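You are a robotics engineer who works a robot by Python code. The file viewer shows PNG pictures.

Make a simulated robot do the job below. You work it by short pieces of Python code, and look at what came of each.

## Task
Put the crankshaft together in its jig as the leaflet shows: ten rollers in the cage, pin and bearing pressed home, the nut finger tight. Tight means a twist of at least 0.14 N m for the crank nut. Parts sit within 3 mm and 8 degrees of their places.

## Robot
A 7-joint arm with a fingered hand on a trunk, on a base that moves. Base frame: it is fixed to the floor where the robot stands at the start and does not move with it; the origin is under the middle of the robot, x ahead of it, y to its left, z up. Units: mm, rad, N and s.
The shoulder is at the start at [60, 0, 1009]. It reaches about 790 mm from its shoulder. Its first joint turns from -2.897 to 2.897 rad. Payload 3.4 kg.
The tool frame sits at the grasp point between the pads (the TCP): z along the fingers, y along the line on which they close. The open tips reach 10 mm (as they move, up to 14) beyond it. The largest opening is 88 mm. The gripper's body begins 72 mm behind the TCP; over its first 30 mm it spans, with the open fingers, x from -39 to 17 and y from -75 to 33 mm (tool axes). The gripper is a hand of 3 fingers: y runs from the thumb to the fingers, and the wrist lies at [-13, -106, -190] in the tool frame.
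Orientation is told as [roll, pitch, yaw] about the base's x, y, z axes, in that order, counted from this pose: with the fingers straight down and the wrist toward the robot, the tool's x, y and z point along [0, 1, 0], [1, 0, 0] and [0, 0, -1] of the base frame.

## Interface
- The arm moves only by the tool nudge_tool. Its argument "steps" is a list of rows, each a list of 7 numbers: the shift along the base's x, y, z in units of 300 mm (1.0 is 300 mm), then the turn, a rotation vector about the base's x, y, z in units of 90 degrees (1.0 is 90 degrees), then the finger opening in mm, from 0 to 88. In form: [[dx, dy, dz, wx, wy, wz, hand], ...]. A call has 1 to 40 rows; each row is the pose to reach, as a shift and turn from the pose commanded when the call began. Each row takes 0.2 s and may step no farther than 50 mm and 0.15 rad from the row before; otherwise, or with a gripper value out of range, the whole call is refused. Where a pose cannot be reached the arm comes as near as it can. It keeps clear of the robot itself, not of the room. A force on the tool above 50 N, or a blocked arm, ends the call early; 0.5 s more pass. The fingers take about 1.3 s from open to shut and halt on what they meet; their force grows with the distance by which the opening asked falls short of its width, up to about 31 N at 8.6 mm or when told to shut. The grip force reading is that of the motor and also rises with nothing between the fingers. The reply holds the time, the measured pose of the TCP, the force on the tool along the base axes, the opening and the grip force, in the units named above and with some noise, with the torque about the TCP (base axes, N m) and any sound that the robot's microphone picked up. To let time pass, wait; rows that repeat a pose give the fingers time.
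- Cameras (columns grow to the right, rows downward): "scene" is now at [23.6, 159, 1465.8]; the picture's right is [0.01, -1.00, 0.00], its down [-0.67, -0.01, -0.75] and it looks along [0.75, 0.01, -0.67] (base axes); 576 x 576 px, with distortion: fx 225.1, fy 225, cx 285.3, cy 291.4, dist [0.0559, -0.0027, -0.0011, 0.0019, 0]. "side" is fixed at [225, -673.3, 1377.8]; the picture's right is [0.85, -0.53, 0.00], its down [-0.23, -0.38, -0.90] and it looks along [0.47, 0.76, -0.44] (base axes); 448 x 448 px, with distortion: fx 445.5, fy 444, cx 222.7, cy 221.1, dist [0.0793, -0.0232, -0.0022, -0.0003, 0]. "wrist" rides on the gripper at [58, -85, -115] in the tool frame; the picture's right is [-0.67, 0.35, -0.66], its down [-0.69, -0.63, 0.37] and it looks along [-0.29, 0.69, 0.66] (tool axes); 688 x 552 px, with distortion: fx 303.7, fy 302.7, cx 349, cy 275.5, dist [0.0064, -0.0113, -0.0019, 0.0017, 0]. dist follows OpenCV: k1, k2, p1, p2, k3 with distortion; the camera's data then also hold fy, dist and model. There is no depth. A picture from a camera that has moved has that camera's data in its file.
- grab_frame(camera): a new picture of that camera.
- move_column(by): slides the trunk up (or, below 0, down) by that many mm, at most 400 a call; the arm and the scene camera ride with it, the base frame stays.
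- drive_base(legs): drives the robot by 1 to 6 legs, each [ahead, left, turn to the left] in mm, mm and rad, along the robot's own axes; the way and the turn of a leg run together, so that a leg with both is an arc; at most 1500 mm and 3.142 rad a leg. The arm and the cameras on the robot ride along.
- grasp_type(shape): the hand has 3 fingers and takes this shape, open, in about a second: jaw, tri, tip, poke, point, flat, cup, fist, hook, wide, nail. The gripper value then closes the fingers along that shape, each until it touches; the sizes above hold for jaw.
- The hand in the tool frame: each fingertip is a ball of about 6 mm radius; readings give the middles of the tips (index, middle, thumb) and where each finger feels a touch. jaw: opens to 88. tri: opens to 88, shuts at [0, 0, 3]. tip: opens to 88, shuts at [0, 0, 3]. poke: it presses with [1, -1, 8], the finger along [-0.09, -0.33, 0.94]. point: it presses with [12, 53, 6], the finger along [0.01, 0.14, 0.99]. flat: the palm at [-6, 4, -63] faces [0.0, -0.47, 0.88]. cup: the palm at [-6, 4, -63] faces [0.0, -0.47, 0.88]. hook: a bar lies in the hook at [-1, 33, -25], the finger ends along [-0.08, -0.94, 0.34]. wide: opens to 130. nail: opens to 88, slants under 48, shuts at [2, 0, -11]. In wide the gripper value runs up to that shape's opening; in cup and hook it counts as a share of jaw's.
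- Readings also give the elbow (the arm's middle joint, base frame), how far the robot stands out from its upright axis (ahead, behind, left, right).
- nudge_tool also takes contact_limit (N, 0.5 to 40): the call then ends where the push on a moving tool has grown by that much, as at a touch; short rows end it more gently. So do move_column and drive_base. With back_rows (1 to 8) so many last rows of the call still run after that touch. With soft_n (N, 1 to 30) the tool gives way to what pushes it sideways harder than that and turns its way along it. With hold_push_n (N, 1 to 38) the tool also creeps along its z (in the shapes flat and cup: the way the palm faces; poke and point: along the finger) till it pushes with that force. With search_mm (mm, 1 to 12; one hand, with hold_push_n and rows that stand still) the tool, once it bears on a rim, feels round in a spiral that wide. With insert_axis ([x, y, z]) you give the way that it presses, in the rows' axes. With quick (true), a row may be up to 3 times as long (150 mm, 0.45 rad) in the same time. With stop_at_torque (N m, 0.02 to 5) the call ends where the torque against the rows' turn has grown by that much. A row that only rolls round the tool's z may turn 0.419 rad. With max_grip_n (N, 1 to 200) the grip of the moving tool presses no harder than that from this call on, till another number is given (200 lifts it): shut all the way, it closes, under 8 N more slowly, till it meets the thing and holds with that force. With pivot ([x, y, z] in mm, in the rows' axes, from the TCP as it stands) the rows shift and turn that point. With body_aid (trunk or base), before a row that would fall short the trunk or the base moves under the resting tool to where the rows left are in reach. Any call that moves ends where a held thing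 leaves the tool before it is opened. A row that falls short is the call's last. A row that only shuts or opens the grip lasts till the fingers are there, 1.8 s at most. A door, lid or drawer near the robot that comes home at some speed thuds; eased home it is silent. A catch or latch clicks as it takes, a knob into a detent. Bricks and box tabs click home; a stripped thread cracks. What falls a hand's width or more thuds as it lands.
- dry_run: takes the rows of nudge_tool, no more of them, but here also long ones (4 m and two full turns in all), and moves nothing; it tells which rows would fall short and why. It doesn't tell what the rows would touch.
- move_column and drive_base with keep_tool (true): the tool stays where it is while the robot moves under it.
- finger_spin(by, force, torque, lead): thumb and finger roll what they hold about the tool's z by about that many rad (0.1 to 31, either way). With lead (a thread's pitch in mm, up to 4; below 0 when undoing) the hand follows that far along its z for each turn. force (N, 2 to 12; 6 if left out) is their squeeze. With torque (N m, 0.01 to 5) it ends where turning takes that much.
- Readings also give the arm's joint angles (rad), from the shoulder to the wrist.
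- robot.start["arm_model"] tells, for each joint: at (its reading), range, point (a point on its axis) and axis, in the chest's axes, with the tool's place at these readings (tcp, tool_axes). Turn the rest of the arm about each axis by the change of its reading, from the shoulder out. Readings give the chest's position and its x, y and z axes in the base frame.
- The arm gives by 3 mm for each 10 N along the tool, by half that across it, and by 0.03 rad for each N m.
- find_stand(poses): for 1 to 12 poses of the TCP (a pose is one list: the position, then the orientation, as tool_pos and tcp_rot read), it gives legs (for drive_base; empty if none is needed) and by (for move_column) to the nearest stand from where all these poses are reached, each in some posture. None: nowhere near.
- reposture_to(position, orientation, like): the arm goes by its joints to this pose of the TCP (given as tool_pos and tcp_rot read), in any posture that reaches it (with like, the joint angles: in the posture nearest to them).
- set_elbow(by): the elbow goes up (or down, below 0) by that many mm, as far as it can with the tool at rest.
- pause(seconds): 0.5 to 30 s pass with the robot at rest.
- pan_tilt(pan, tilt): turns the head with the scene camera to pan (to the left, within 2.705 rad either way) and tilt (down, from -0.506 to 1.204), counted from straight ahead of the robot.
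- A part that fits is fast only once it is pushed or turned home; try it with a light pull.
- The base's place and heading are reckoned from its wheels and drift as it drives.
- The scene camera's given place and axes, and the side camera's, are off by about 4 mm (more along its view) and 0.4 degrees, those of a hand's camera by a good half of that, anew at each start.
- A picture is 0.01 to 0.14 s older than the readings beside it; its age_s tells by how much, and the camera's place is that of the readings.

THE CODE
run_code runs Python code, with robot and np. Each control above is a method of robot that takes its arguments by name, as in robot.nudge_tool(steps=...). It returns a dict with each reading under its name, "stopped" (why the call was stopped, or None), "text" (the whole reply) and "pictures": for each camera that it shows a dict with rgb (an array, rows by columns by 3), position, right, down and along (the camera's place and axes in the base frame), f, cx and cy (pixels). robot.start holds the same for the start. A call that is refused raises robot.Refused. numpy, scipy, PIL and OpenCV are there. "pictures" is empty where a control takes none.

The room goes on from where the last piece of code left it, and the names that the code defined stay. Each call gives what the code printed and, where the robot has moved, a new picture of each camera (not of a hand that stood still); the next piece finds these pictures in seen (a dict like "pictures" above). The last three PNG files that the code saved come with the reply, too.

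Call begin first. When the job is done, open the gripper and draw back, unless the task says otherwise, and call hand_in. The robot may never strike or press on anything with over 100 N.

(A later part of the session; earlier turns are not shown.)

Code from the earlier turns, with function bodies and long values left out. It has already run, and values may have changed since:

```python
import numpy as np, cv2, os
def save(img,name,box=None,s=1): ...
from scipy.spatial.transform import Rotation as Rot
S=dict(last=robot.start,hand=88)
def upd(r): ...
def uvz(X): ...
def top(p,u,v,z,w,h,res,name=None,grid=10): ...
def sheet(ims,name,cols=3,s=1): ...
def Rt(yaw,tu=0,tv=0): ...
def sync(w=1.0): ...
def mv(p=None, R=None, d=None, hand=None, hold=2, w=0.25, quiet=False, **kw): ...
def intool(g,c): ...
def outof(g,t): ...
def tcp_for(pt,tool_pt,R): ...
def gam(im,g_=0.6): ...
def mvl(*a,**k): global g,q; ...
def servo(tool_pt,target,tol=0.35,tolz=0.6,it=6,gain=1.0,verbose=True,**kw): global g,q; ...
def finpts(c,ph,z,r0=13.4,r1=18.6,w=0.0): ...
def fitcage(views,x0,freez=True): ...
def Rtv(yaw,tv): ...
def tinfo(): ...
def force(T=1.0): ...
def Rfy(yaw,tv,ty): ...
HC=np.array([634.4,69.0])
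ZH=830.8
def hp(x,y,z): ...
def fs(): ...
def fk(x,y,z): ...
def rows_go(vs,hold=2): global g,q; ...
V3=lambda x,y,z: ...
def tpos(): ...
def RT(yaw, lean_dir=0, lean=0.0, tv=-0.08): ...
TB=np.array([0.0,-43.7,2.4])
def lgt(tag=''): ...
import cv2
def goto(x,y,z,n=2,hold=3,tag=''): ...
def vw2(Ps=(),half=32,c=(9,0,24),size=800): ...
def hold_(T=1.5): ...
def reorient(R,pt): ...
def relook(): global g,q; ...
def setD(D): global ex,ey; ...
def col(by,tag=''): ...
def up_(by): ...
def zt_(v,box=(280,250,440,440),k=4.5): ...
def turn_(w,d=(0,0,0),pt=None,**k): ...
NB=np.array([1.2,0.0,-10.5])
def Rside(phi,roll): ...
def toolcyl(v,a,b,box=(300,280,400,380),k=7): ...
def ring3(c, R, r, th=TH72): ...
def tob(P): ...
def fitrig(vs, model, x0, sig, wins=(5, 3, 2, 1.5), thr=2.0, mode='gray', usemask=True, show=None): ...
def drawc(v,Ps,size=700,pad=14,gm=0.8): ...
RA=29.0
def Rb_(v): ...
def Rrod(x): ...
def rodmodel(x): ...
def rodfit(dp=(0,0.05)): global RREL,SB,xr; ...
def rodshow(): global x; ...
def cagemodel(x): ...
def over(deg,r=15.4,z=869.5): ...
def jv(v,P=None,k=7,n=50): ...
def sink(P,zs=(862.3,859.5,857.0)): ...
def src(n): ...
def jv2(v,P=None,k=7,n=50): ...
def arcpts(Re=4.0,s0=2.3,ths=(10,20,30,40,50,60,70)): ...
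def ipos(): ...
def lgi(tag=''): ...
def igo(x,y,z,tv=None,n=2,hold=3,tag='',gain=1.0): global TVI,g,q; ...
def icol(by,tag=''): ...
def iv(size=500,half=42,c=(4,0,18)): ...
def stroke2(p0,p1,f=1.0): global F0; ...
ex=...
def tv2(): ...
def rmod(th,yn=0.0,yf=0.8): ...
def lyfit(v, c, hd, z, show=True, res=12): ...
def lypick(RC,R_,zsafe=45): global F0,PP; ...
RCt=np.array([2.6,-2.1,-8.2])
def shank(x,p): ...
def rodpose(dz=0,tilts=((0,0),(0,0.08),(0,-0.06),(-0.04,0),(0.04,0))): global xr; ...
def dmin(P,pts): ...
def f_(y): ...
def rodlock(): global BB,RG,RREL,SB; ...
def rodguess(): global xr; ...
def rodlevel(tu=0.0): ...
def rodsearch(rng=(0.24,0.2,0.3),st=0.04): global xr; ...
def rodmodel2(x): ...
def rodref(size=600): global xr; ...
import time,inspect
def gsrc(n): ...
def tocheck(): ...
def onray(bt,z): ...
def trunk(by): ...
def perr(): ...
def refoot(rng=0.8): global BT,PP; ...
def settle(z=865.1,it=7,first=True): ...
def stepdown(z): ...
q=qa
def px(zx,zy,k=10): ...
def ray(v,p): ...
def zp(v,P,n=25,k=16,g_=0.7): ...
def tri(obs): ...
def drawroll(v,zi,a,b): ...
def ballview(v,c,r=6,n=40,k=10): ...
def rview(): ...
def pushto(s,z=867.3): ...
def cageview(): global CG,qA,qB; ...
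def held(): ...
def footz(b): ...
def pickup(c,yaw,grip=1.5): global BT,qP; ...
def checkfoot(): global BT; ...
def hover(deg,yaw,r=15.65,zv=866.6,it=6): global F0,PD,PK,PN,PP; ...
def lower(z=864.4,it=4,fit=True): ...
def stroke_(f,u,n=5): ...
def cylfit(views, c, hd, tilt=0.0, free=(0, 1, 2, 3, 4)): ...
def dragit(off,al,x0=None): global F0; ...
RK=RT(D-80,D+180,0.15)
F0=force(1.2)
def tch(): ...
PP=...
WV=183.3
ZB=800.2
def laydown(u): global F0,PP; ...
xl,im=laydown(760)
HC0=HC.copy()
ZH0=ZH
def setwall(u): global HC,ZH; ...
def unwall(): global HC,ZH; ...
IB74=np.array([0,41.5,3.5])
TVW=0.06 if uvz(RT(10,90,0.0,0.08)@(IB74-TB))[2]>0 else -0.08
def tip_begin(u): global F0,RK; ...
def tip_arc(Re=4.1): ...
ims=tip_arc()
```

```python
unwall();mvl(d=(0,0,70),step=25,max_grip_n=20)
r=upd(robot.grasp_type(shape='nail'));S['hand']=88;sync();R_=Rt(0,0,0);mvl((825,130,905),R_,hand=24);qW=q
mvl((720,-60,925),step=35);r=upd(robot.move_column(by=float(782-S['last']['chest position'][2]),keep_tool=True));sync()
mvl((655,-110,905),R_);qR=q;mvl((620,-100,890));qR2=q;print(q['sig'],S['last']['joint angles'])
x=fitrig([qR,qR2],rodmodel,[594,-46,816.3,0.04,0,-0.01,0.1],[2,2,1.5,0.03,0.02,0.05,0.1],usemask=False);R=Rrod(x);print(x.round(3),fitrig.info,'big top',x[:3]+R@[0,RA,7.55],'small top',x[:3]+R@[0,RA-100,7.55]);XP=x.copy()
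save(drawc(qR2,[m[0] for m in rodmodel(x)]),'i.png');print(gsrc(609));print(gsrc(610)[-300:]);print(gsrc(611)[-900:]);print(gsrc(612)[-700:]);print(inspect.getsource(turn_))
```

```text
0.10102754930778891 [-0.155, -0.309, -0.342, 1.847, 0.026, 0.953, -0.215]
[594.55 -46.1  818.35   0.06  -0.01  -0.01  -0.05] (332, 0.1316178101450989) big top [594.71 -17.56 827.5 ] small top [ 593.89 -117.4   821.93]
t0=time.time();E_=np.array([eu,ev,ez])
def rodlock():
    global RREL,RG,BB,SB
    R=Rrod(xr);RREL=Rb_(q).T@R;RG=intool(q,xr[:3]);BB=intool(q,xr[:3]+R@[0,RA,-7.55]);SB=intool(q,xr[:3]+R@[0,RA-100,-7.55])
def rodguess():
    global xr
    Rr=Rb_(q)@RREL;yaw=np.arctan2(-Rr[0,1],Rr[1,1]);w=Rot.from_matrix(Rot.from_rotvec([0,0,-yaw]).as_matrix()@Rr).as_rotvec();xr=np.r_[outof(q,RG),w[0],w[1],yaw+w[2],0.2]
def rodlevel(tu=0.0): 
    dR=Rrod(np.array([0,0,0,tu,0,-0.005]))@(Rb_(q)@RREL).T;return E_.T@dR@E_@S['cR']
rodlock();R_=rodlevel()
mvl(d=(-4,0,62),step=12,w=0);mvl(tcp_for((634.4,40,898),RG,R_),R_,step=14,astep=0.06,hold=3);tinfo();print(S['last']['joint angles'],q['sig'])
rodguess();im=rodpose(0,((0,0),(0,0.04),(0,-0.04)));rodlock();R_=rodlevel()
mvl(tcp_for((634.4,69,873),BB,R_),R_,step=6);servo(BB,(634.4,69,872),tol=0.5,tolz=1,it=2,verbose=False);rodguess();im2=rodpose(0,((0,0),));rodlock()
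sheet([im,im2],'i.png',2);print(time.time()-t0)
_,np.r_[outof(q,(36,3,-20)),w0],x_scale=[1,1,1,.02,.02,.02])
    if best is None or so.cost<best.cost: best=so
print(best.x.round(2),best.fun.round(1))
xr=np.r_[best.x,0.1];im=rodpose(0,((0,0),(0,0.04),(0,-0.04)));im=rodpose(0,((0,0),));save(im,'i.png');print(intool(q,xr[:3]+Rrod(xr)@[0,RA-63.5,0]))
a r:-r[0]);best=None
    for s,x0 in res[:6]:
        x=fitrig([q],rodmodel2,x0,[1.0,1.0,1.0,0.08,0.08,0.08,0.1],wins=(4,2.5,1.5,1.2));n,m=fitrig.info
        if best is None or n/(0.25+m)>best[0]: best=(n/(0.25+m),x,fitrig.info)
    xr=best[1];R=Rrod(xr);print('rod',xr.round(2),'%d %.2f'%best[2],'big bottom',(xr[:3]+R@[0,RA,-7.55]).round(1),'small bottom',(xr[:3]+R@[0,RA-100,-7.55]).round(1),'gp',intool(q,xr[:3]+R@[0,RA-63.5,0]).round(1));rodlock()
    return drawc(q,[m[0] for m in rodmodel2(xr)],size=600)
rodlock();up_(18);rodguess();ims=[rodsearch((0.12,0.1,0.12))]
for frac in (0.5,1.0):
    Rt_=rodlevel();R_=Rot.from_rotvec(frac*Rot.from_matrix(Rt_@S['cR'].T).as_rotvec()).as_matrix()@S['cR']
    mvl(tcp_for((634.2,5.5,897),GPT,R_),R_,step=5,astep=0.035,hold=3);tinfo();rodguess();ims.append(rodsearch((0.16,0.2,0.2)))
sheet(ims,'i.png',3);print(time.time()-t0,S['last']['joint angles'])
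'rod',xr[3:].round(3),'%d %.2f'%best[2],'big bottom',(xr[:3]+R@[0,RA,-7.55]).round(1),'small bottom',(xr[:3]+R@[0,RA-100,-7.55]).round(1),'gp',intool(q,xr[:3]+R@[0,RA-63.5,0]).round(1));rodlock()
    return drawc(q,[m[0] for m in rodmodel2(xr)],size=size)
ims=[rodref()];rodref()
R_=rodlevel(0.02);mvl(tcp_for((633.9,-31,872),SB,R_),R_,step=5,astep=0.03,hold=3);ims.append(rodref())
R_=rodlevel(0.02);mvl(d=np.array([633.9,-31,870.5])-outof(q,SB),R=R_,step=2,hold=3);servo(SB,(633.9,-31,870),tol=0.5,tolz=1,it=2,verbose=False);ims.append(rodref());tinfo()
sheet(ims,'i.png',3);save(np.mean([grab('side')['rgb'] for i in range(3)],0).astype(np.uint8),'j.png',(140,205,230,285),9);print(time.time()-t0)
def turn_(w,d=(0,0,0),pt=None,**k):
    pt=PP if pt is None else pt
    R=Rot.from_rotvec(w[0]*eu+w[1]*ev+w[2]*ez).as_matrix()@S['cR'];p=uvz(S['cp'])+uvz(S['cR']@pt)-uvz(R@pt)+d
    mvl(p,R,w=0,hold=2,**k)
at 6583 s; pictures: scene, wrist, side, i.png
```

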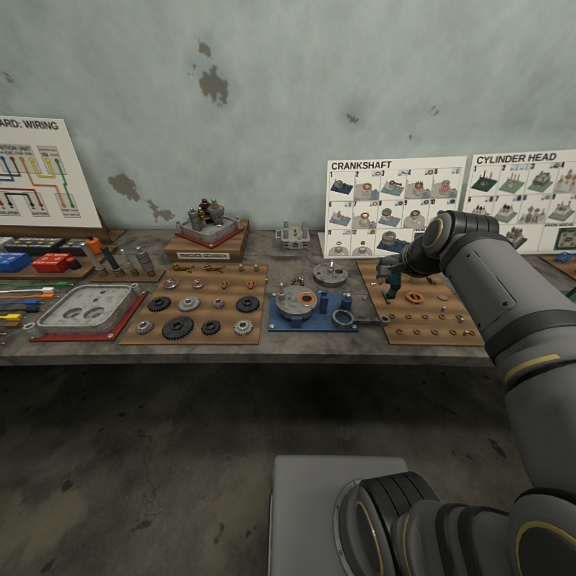

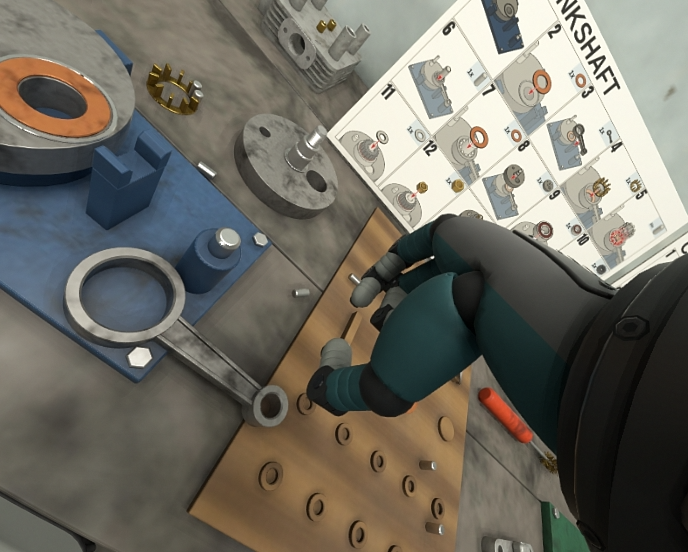

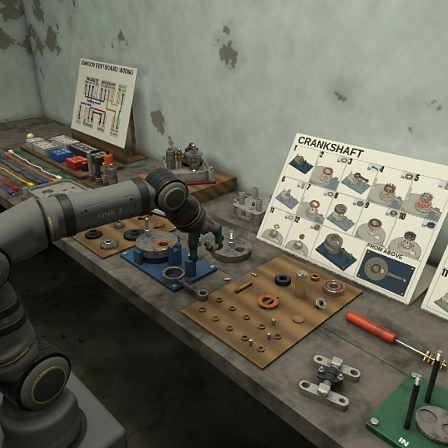

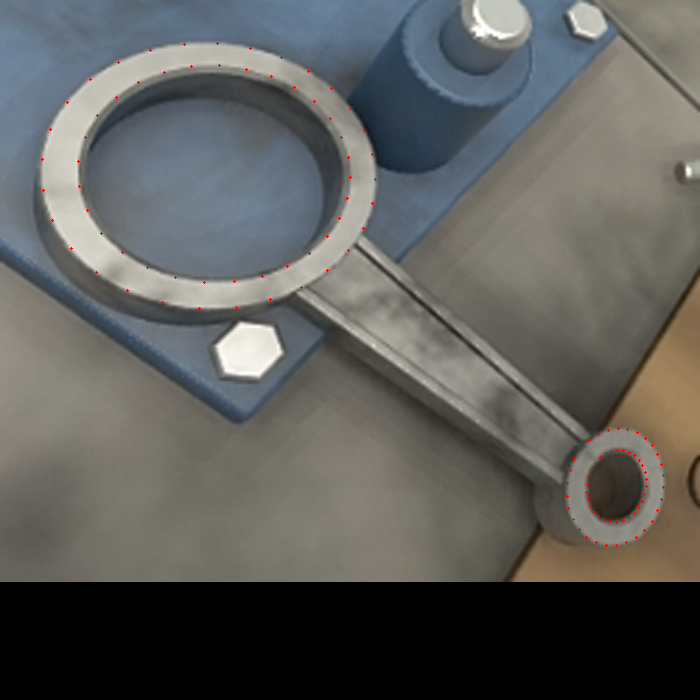

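```python
PP=NB.copy();R_=Rt(XP[5],0.05,0);GR=XP[:3]+Rrod(XP)@[0.7,RA-62.7,-6.9]
mvl(tcp_for(GR+[0,0,40],PP,R_),R_,hand=24,max_grip_n=20);mvl(d=GR+[0,0,15]-outof(q,PP),step=10)
servo(PP,GR+[0,0,14],tol=0.7,tolz=1.5,it=3,verbose=False);F0=force(0.8);print(S['last']['joint angles'],q['sig'])
mvl(d=GR+[0,0,2.5]-outof(q,PP),step=3,contact_limit=2.5,quiet=True);servo(PP,GR+[0,0,1.8],tol=0.6,tolz=0.8,it=3,verbose=False);print(outof(q,PP)-GR);up_(GR[2]-outof(q,PP)[2]);tinfo();q1=q
mvl(hand=1.5,max_grip_n=15,hold=5);tinfo();q2=q;up_(8);tinfo()
GPT=np.array([0.5,0.0,-18.0]);xr=XP+[0,0,7,-0.03,0.0,0,0.2];im=rodsearch((0.12,0.4,0.16))
sheet([cv2.resize(zt_(q2,(180,130,440,390),2),(600,600)),im],'i.png',2)
```

```text
[-0.14, -0.417, -0.312, 2.183, 0.024, 0.724, -0.171] 0.3292078479975859
[ 0.23 -0.14  2.24]
F [0.4 1.9 6. ] T [-0.09, 0.01, 0.0] p [595.03 -79.8  811.43] tips [1.9, 17.7, -11.2] [1.3, -19.0, -11.5]
  t 6590.9 gap 24.2 grip 0.0 tips [  1.9  17.7 -11.2] [  1.3 -19.  -11.5] touch [None, [-8.1, 4.7, -20.2], None] F [0.31, 1.68, 6.12] 
  t 6593.3 gap 0.6 grip 15.3 tips [  6.2   1.1 -11.8] [  2.4 -11.2 -13.4] touch [[4.6, 1.6, -15.8], [-7.9, 4.6, -25.8], [1.7, -7.0, -13.9]] F [0.12, 0.02, 3.58] 
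F [-0.5  0.2 -2.1] T [-0.06, 0.01, 0.05] p [595.23 -80.21 816.3 ] tips [3.6, 1.4, -10.9] [1.7, -8.1, -12.8]
  t 6594.9 gap 0.0 grip 15.2 tips [  3.6   1.4 -10.9] [  1.7  -8.1 -12.8] touch [[4.0, -1.2, -14.4], [-8.3, 2.8, -25.5], [2.2, -4.2, -13.8]] F [-0.6, -0.06, -1.99] 
rod [596.2  -46.21 829.38   0.11  -0.46  -0.05  -0.  ] 163 0.11 big bottom [600.3 -16.7 825.8] small bottom [ 598.  -116.1  814.9] gp [  1.3   0.2 -19.8]
at 6595 s; pictures: scene, wrist, side, i.png
```

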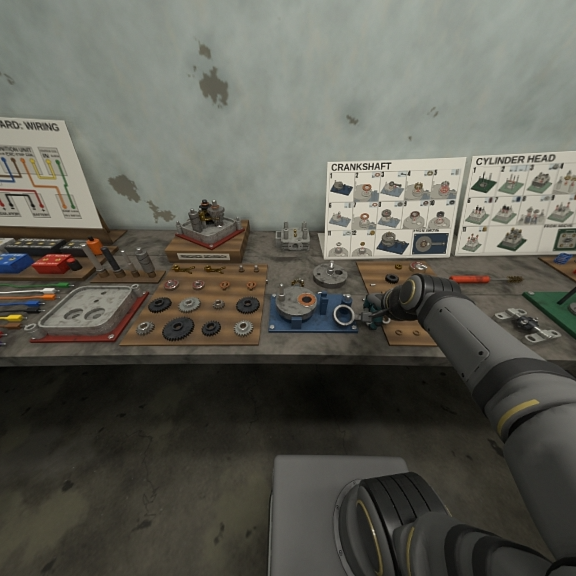

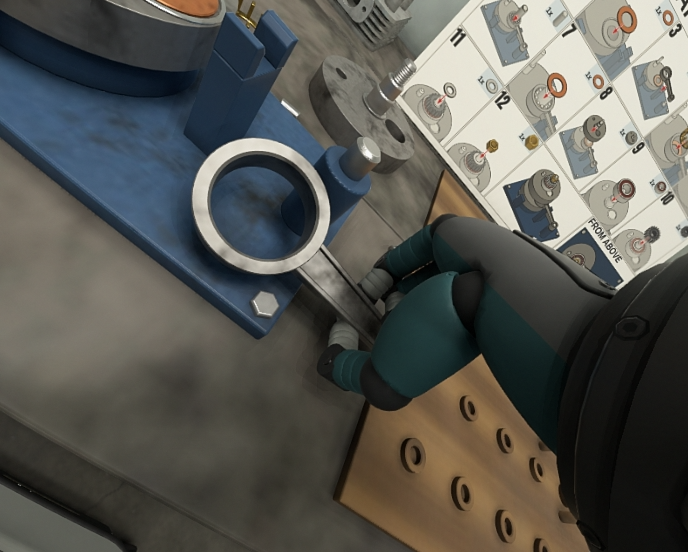

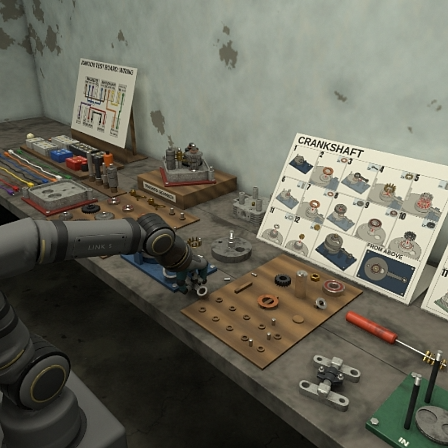

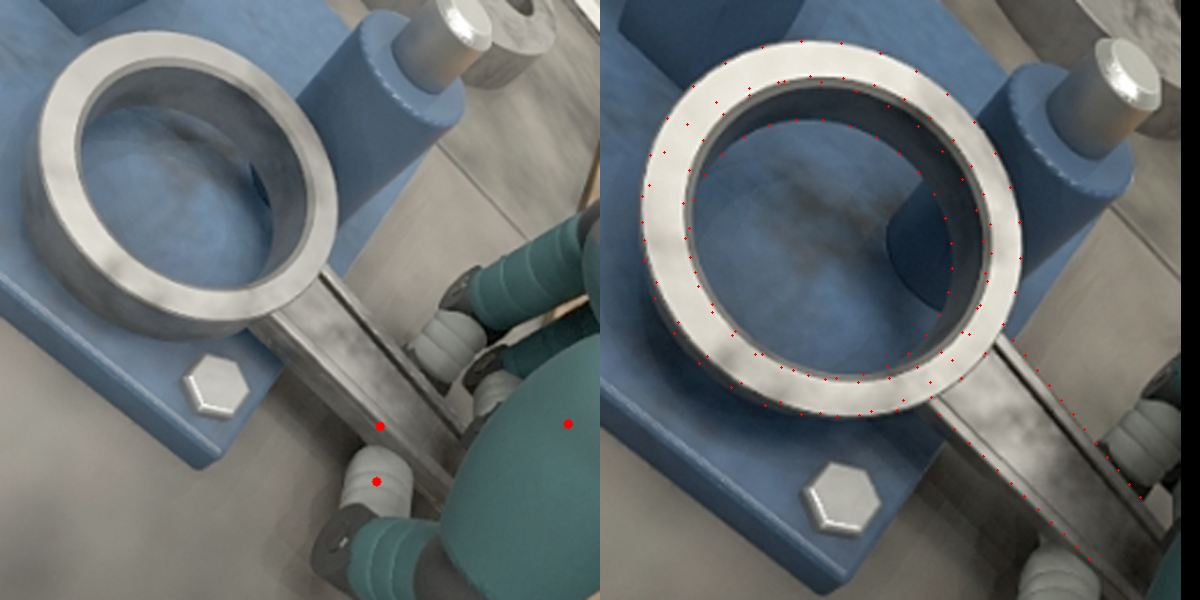

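```python
t0=time.time();GPT=np.array([1.6,0.0,-20.2]);PP=GPT
mvl(d=(-4,0,68),step=12,w=0);mvl(d=np.array([634.2,5.5,899])-outof(q,GPT),step=14);rodguess();ims=[rodsearch((0.08,0.1,0.08))]
for frac in (0.5,1.0,1.0):
    Rt_=rodlevel();R_=Rot.from_rotvec(frac*Rot.from_matrix(Rt_@S['cR'].T).as_rotvec()).as_matrix()@S['cR']
    mvl(tcp_for((634.2,5.5,897),GPT,R_),R_,step=5,astep=0.035,hold=3);rodguess();ims.append(rodsearch((0.16,0.2,0.2)))
tinfo();sheet(ims[-3:],'i.png',3);print(time.time()-t0,S['last']['joint angles'])
```

```text
rod [639.34  40.25 901.57   0.12  -0.45  -0.12  -0.02] 188 0.15 big bottom [645.3  69.4 898.2] small bottom [636.2 -29.5 886.4] gp [  1.4   0.5 -20. ]
rod [638.74  40.58 898.21   0.03  -0.2   -0.12  -0.04] 182 0.17 big bottom [643.7  69.4 891.8] small bottom [631.8 -29.8 888.4] gp [  1.4   0.6 -20. ]
rod [639.54  39.06 895.43  -0.06   0.03  -0.12   0.05] 174 0.19 big bottom [642.8  67.3 886.1] small bottom [630.6 -31.7 892.4] gp [  1.5   0.3 -20.5]
rod [636.23  40.   897.38  -0.    -0.01  -0.01  -0.01] 177 0.20 big bottom [636.6  69.  889.7] small bottom [635.4 -31.  890.1] gp [  1.5   0.8 -20.2]
  t 6604.2 gap 0.0 grip 14.7 tips [  3.6   1.4 -10.9] [  3.7  -7.2 -12. ] touch [[3.4, 0.1, -12.2], [-7.5, 3.0, -26.2], [1.9, -2.8, -12.1]] F [0.05, -0.05, -1.67] 
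28.4169979095459 [-0.127, 0.042, -0.103, 1.484, 0.119, 1.375, -0.248]
at 6604 s; pictures: scene, wrist, side, i.png
```

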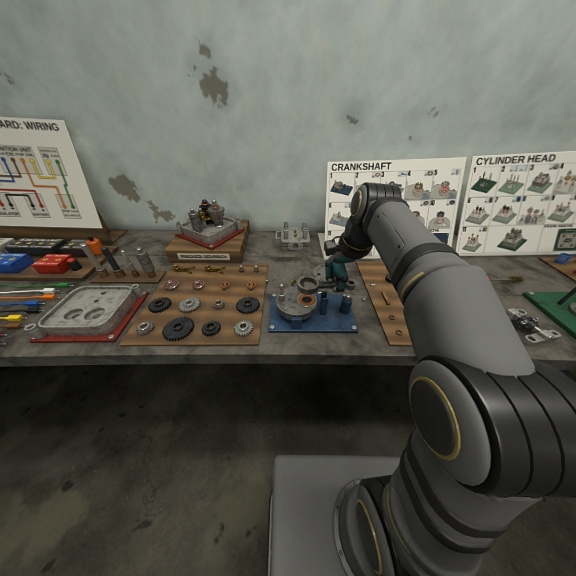

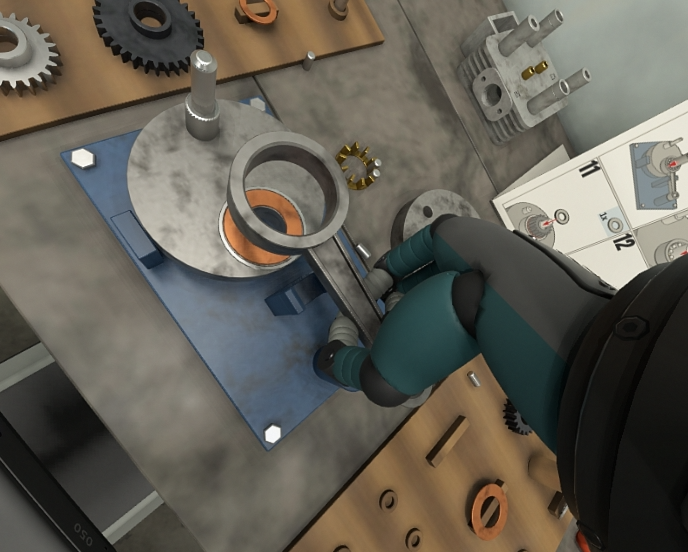

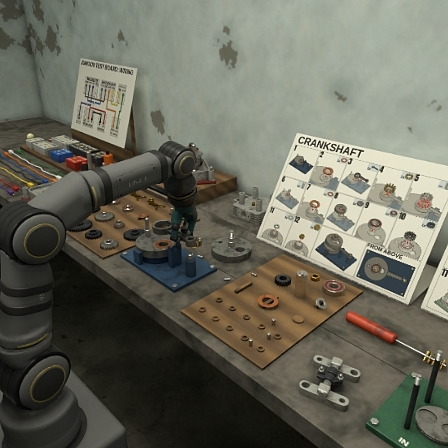

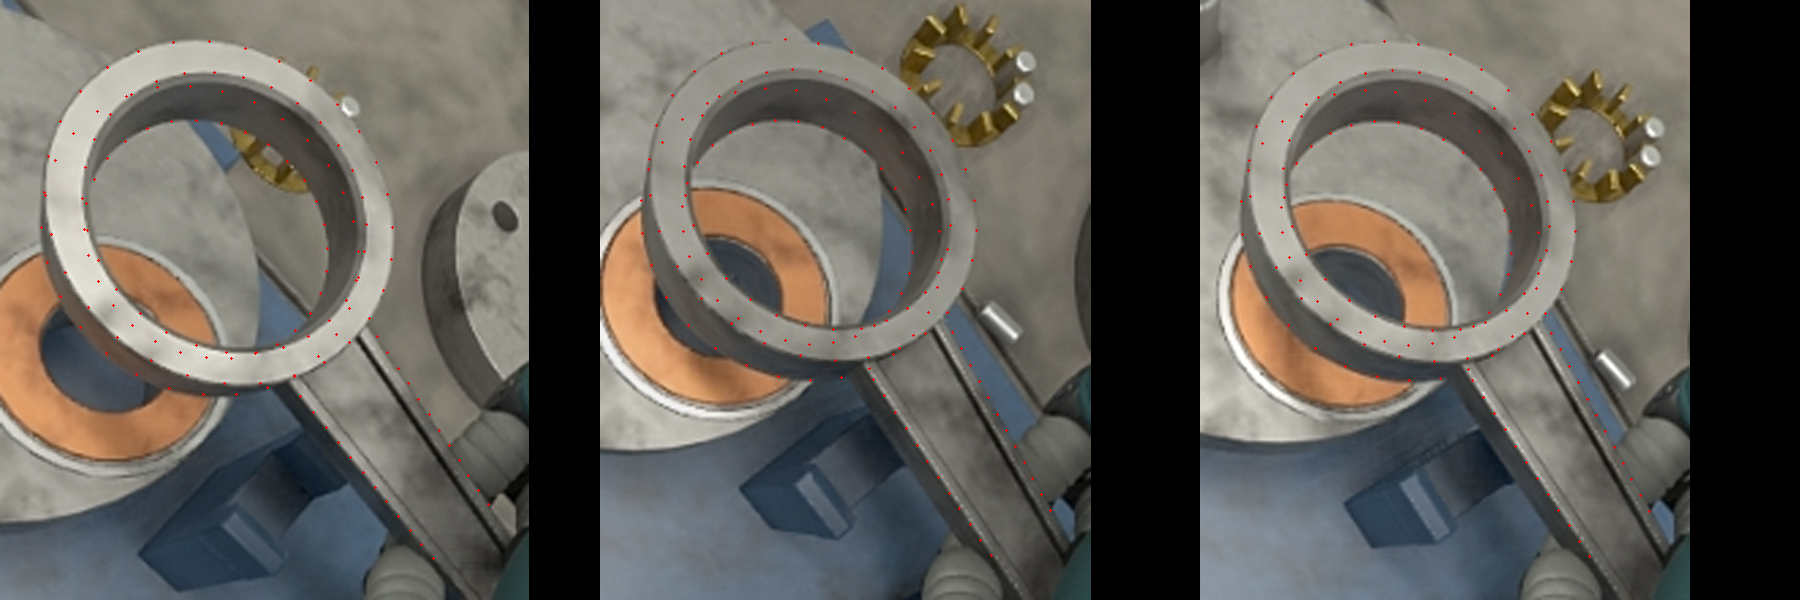

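```python
t0=time.time();rodref()
R_=rodlevel(0.02);mvl(tcp_for((633.7,-31,872),SB,R_),R_,step=5,astep=0.03,hold=3);rodref()
servo(SB,(633.5,-31,870),tol=0.5,tolz=1,it=3,verbose=False);ims=[rodref(450)]
F0=force(0.8);PP=GPT
for by in (-4,-4,-4,-3,-2,-1.5):
    if outof(q,BB)[2]+by<852.6: by=852.8-outof(q,BB)[2]
    if by>-0.9: break
    up_(by);ims.append(rodref(450));F=fs()-F0
    if F[2]>1.2 or np.linalg.norm(F)>3.2: break
    e=np.array([634.4,69.0])-outof(q,BB)[:2]
    if np.hypot(*e)>0.8 and outof(q,BB)[2]>854.5: mvl(d=np.r_[e*0.6,0],w=0)
tinfo();sheet(ims[-3:],'i.png',3);print(time.time()-t0)
```

```text
rod [-0.   -0.01 -0.01 -0.01] 179 0.19 big bottom [636.6  69.  889.7] small bottom [635.5 -31.  890. ] gp [  1.5   0.9 -20.1]
rod [ 0.02 -0.   -0.01 -0.04] 175 0.16 big bottom [633.7  68.7 874.1] small bottom [633.1 -31.3 872.1] gp [  1.4   1.  -20.1]
rod [ 0.02  0.   -0.01 -0.03] 175 0.17 big bottom [633.8  69.2 872.4] small bottom [633.1 -30.8 870.3] gp [  1.4   1.1 -20. ]
F [ 0.5  0.1 -0.2] T [-0.08, -0.01, -0.02] p [632.09   4.97 875.42] tips [3.6, 1.4, -10.9] [3.7, -7.2, -12.0]
rod [ 0.02  0.   -0.01 -0.02] 173 0.17 big bottom [633.6  68.7 868.6] small bottom [632.6 -31.3 866.7] gp [  1.4   1.  -20.1]
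F [ 0.1  0.2 -0.1] T [-0.08, 0.01, -0.02] p [633.     5.36 871.1 ] tips [3.6, 1.4, -10.9] [3.0, -6.4, -11.3]
rod [-0.01  0.01 -0.04 -0.02] 166 0.19 big bottom [636.3  68.9 862.6] small bottom [632.6 -31.  863.2] gp [  1.4   1.1 -20.1]
F [ 1.6 -1.2  1. ] T [-0.04, -0.01, -0.02] p [631.8    5.63 867.33] tips [3.6, 1.4, -10.9] [3.0, -6.4, -11.3]
rod [-0.01  0.01 -0.02 -0.03] 170 0.17 big bottom [634.   69.1 858.4] small bottom [632.1 -30.9 859.2] gp [  1.3   1.2 -19.8]
F [ 1.6 -1.6  0.8] T [-0.06, -0.01, 0.03] p [631.72   5.68 864.58] tips [3.6, 1.4, -10.9] [3.0, -6.4, -11.3]
rod [-0.01 -0.   -0.02 -0.02] 155 0.14 big bottom [633.9  69.1 855.8] small bottom [632.1 -30.9 856.6] gp [  1.3   1.2 -19.9]
F [ 1.2 -2.   0.4] T [-0.04, 0.05, 0.01] p [631.67   5.61 861.68] tips [3.6, 1.4, -10.9] [3.0, -6.4, -11.3]
rod [-0.    0.01 -0.01 -0.02] 183 0.19 big bottom [633.4  69.  853.9] small bottom [631.9 -31.  854.1] gp [  1.3   0.8 -20.4]
F [ 1.4 -1.6  1.8] T [-0.05, 0.02, -0.02] p [631.65   5.64 861.26] tips [3.6, 1.4, -10.9] [3.0, -6.4, -11.3]
rod [-0.    0.01 -0.01 -0.02] 186 0.18 big bottom [633.5  69.  853.2] small bottom [632.  -31.  853.5] gp [  1.2   0.9 -20.3]
  t 6618.2 gap 0.0 grip 15.2 tips [  3.6   1.4 -10.9] [  3.   -6.4 -11.3] touch [[4.2, -1.4, -12.2], [-6.5, 2.8, -27.1], [1.8, -3.2, -11.8]] F [1.24, -1.63, -0.11] 
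45.3437876701355
at 6618 s; pictures: scene, wrist, side, i.png
```

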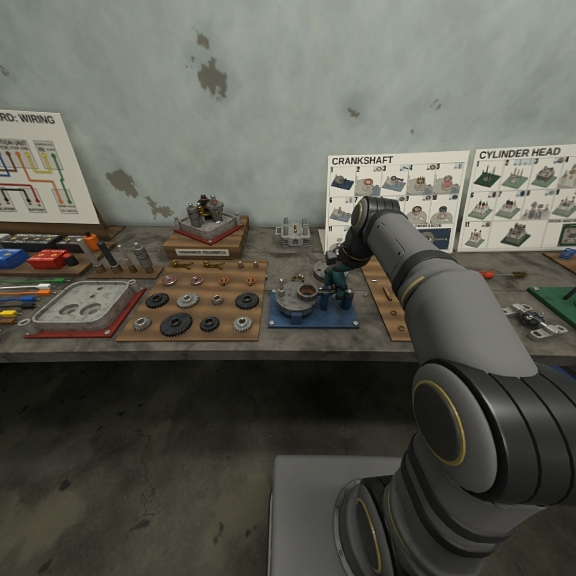

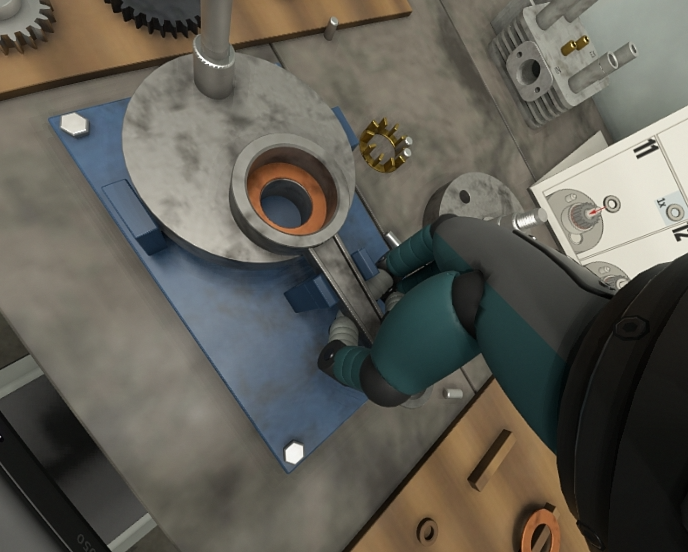

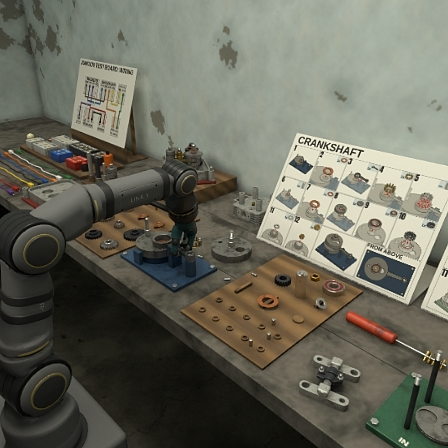

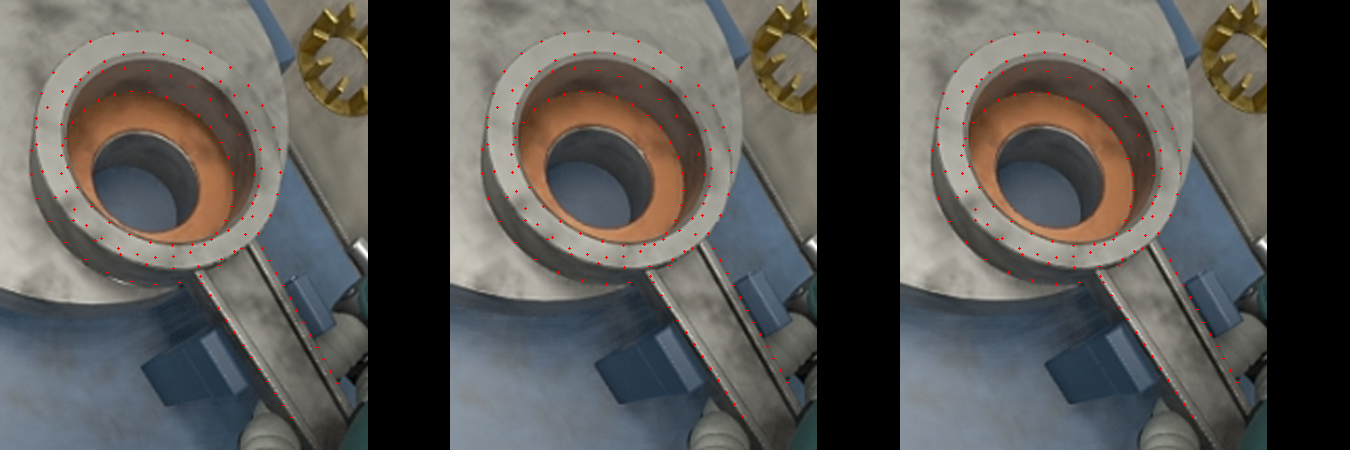

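```python
for h,dz in ((6,0.5),(12,2.0),(18,2.0),(24,1.5),(32,2.5),(40,3)):
    mv(d=(0,0,dz),hand=h,hold=3,w=0,quiet=True)
tinfo();mvl(d=(0,0.5,25),step=6,contact_limit=5);mvl(d=(0,0,25),step=12)
r=upd(robot.move_column(by=float(865-S['last']['chest position'][2]),keep_tool=True));sync()
R_=Rt(0,0,0);mvl((700,15,930),R_);qA=q;mvl((660,-10,920));qB=q
x=fitrig([qA,qB],rodmodel,[634.3,39.9,859.9,0,0,-0.01,0.1],[1.5,1.5,1.5,0.03,0.02,0.03,0.1]);R=Rrod(x);print(x.round(3),fitrig.info,'big top',x[:3]+R@[0,RA,7.55],'small top',x[:3]+R@[0,RA-100,7.55]);RODC=np.r_[(x[:3]+R@[0,RA,7.55])[:2],867.4]
mvl((810,35,915),hand=44);qK=q;mvl((775,25,910));qK2=q
CGn=fitcage([qK,qK2],[748,86.5,np.radians(-7),811.7],freez=True);print(CGn,np.degrees(CGn[2]))
sheet([gam(top(qA,635,69,867.4,60,60,10,grid=5),0.8),gam(top(qK,748,86,812,60,60,10,grid=5),0.7)],'a.png',cols=2)
```

```text
t 6625.7 gap 40.9 grip 0.0 tips [ 1.6 26.7 -9.9] [  1.4 -27.1 -12.4] touch None F [-0.19, -0.04, -0.05] 
[633.74  40.17 859.95   0.    -0.    -0.    -0.09] (294, 0.2306217822437398) big top [633.83  69.14 867.62] small top [633.46 -30.86 867.21]
[747.88  86.18  -0.13 811.6 ] -7.316154144653335
at 6636 s; pictures: scene, wrist, side, a.png
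```

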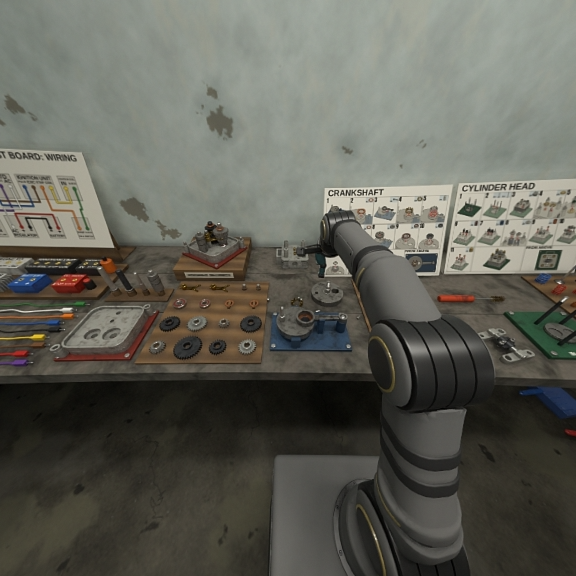

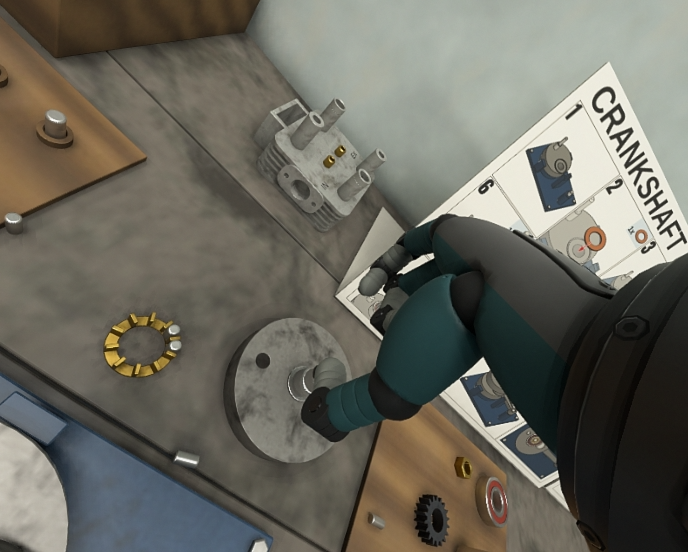

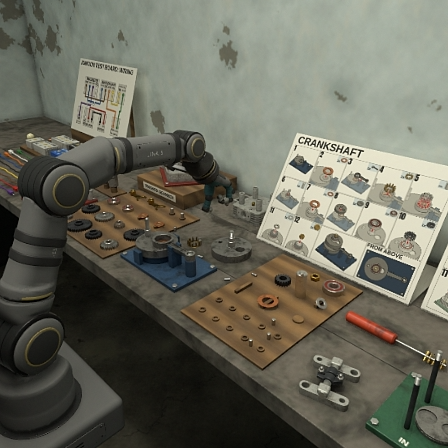

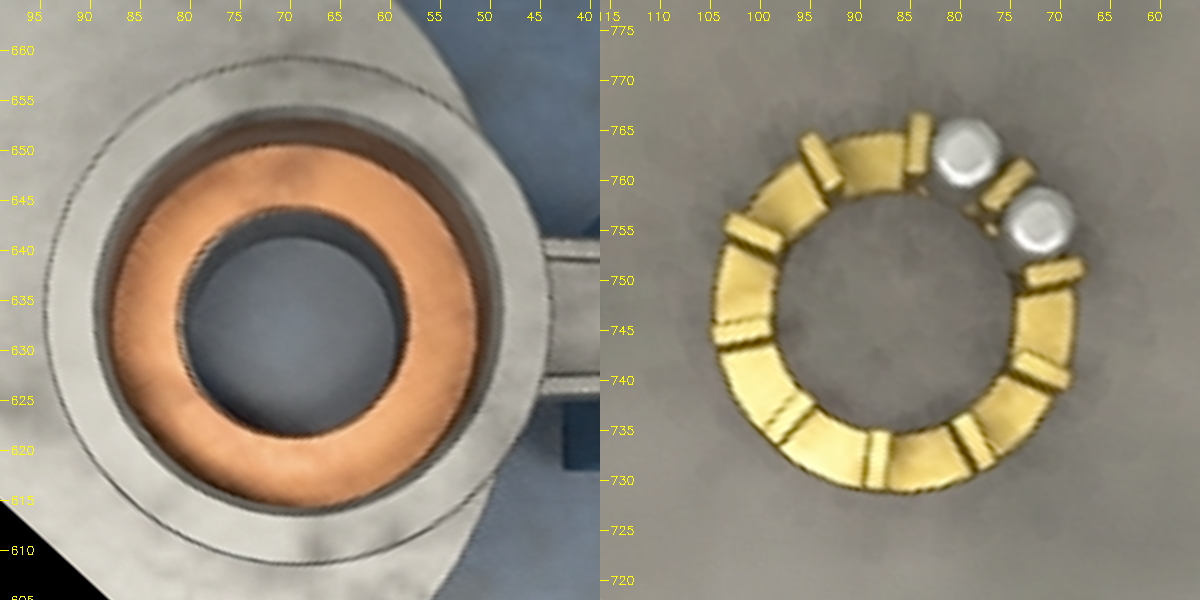

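```python
yc=CGn[2]+np.radians(18);R_=Rtv(yc,-0.02);PP=NB;GR=np.array([CGn[0],CGn[1],809.4])
mvl(tcp_for(GR+[0,0,75],NB,R_),R_,hand=42,max_grip_n=20);mvl(d=GR+[0,0,19]-outof(q,NB),step=12)
servo(NB,GR+[0,0,18],tol=0.5,tolz=1.5,it=3,verbose=False);F0=force(0.6)
mvl(d=GR-outof(q,NB),step=4,contact_limit=2.5);print(servo(NB,GR,tol=0.5,tolz=0.5,it=4,contact_limit=2.5,verbose=False));q1=q
mvl(hand=20,max_grip_n=3,hold=6);tinfo();qG=q;up_(5);tinfo();ims=[zt_(v,(260,240,420,440),3.5) for v in (qG,q)]
CB=intool(qG,(CGn[0],CGn[1],800.2));print(CB)
R_=Rtv(np.radians(-66),-0.02)
mvl(d=(0,0,82),step=9,w=0,hold=1);mvl(tcp_for(RODC+[14,0,16],CB,R_),R_,step=10,astep=0.06);servo(CB,RODC+[0,0,6],tol=0.6,tolz=1.0,it=3,step=4,verbose=False);tinfo();print(S['last']['joint angles'],q['sig'])
P=finpts(outof(q,CB)[:2],np.radians(-84),outof(q,CB)[2]+11.4);P=np.array([uvz(p) for p in P.reshape(-1,3)])
sheet(ims,'a.png',2);save(drawc(q,[ring3(outof(q,CB),np.eye(3),18.7),P,ring3(RODC,np.eye(3),20.5)],size=900),'b.png')
```

```text
[-0.44 -0.2   0.08]
  t 6645.2 gap 26.9 grip 2.8 tips [  1.9  17.3 -10.9] [ -0.1 -21.8 -11.7] touch [[1.2, 14.7, -10.1], None, [0.7, -18.8, -9.9]] F [0.01, 0.08, -0.11] 
F [ 0.   0.1 -0.3] T [0.03, 0.02, 0.01] p [748.15  85.79 814.03] tips [1.9, 17.3, -10.9] [-0.1, -21.8, -11.7]
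  t 6646.6 gap 26.9 grip 3.3 tips [  1.9  17.3 -10.9] [ -0.1 -21.8 -11.7] touch [[1.0, 15.1, -10.4], None, [1.2, -19.3, -10.6]] F [-0.11, 0.11, -0.46] 
[ 1.19 -0.75 -1.55]
  t 6656.6 gap 26.5 grip 3.1 tips [  1.9  17.3 -10.9] [ -0.1 -21.8 -11.7] touch [[1.5, 15.1, -9.1], None, [0.7, -19.6, -10.5]] F [0.3, 0.21, -0.23] 
[-0.63, 0.152, -0.086, 1.719, -0.651, 1.414, 1.848] 0.11907309928805082
at 6657 s; pictures: scene, wrist, side, a.png, b.png
```

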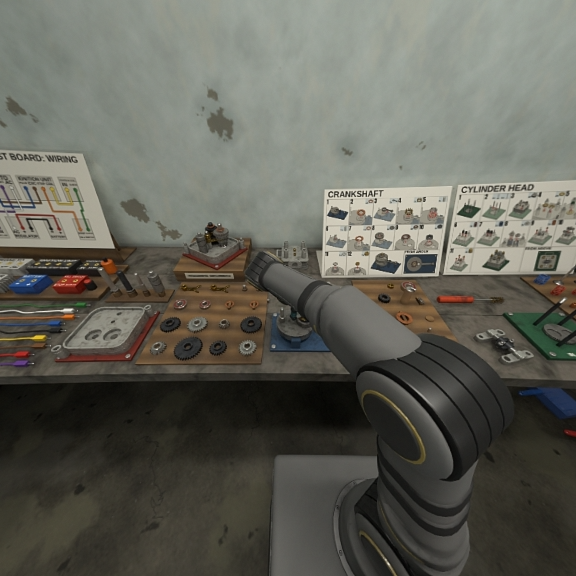

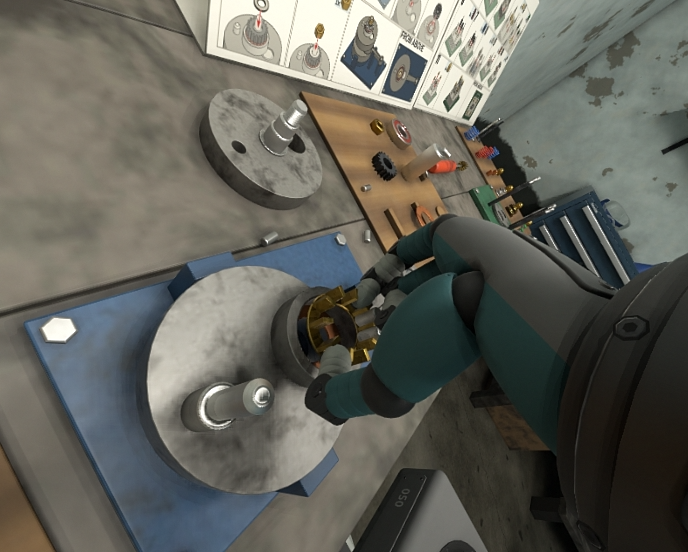

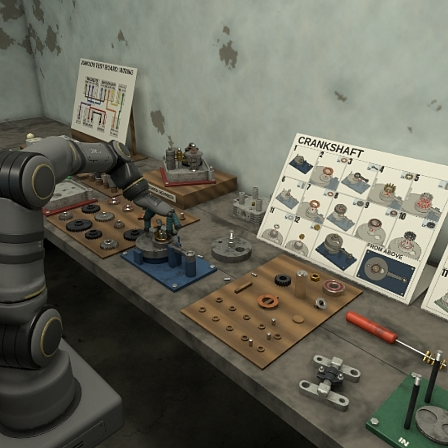

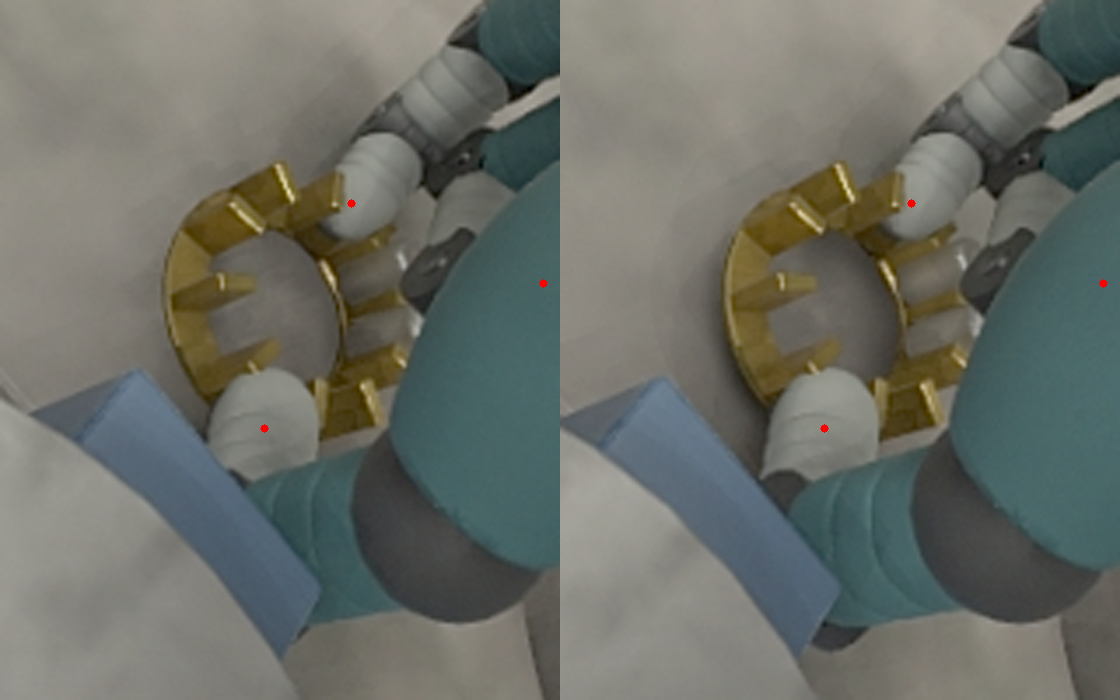

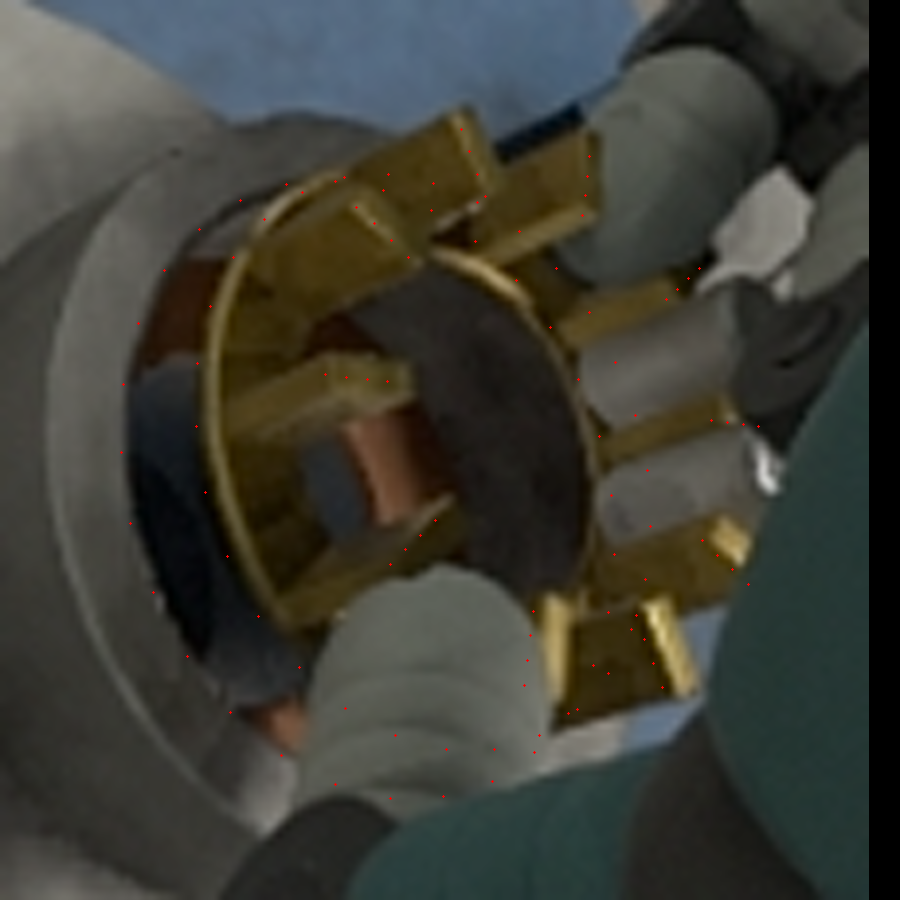

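```python
CB=np.array([1.0,-0.5,-1.8]);PP=CB;servo(CB,RODC+[0,0,3],tol=0.35,tolz=0.8,it=4,step=2,verbose=False);F0=force(0.8);ims=[]
for z in (868.6,866.6,865.2,864.2):
    up_(z-outof(q,CB)[2]);ims.append(zt_(q,(270,260,410,400),3.3))
    if (fs()-F0)[2]>1.2: break
tinfo();sheet(ims,'a.png',4)
```

```text
F [ 0.3 -0.3  0.4] T [0.01, -0.01, -0.02] p [633.62  69.19 868.68] tips [1.9, 17.3, -10.9] [-0.1, -21.8, -11.7]
F [ 0.4 -0.1  0.9] T [-0.01, -0.04, -0.03] p [633.31  69.96 866.32] tips [1.9, 17.3, -10.9] [-0.1, -21.8, -11.7]
F [ 0.7 -0.4  0.7] T [-0.02, 0.0, 0.0] p [633.27  69.93 866.24] tips [1.9, 17.3, -10.9] [-0.1, -21.8, -11.7]
F [-0.6  0.2  2.3] T [0.04, 0.04, -0.05] p [633.64  69.88 864.43] tips [1.9, 17.3, -10.9] [-0.1, -21.8, -11.7]
  t 6664.4 gap 27.0 grip 3.4 tips [  1.9  17.3 -10.9] [ -0.1 -21.8 -11.7] touch [[1.5, 14.6, -9.5], None, [-0.2, -19.5, -9.3]] F [-0.77, 0.4, 1.77]
at 6664 s; pictures: scene, wrist, side, a.png
```

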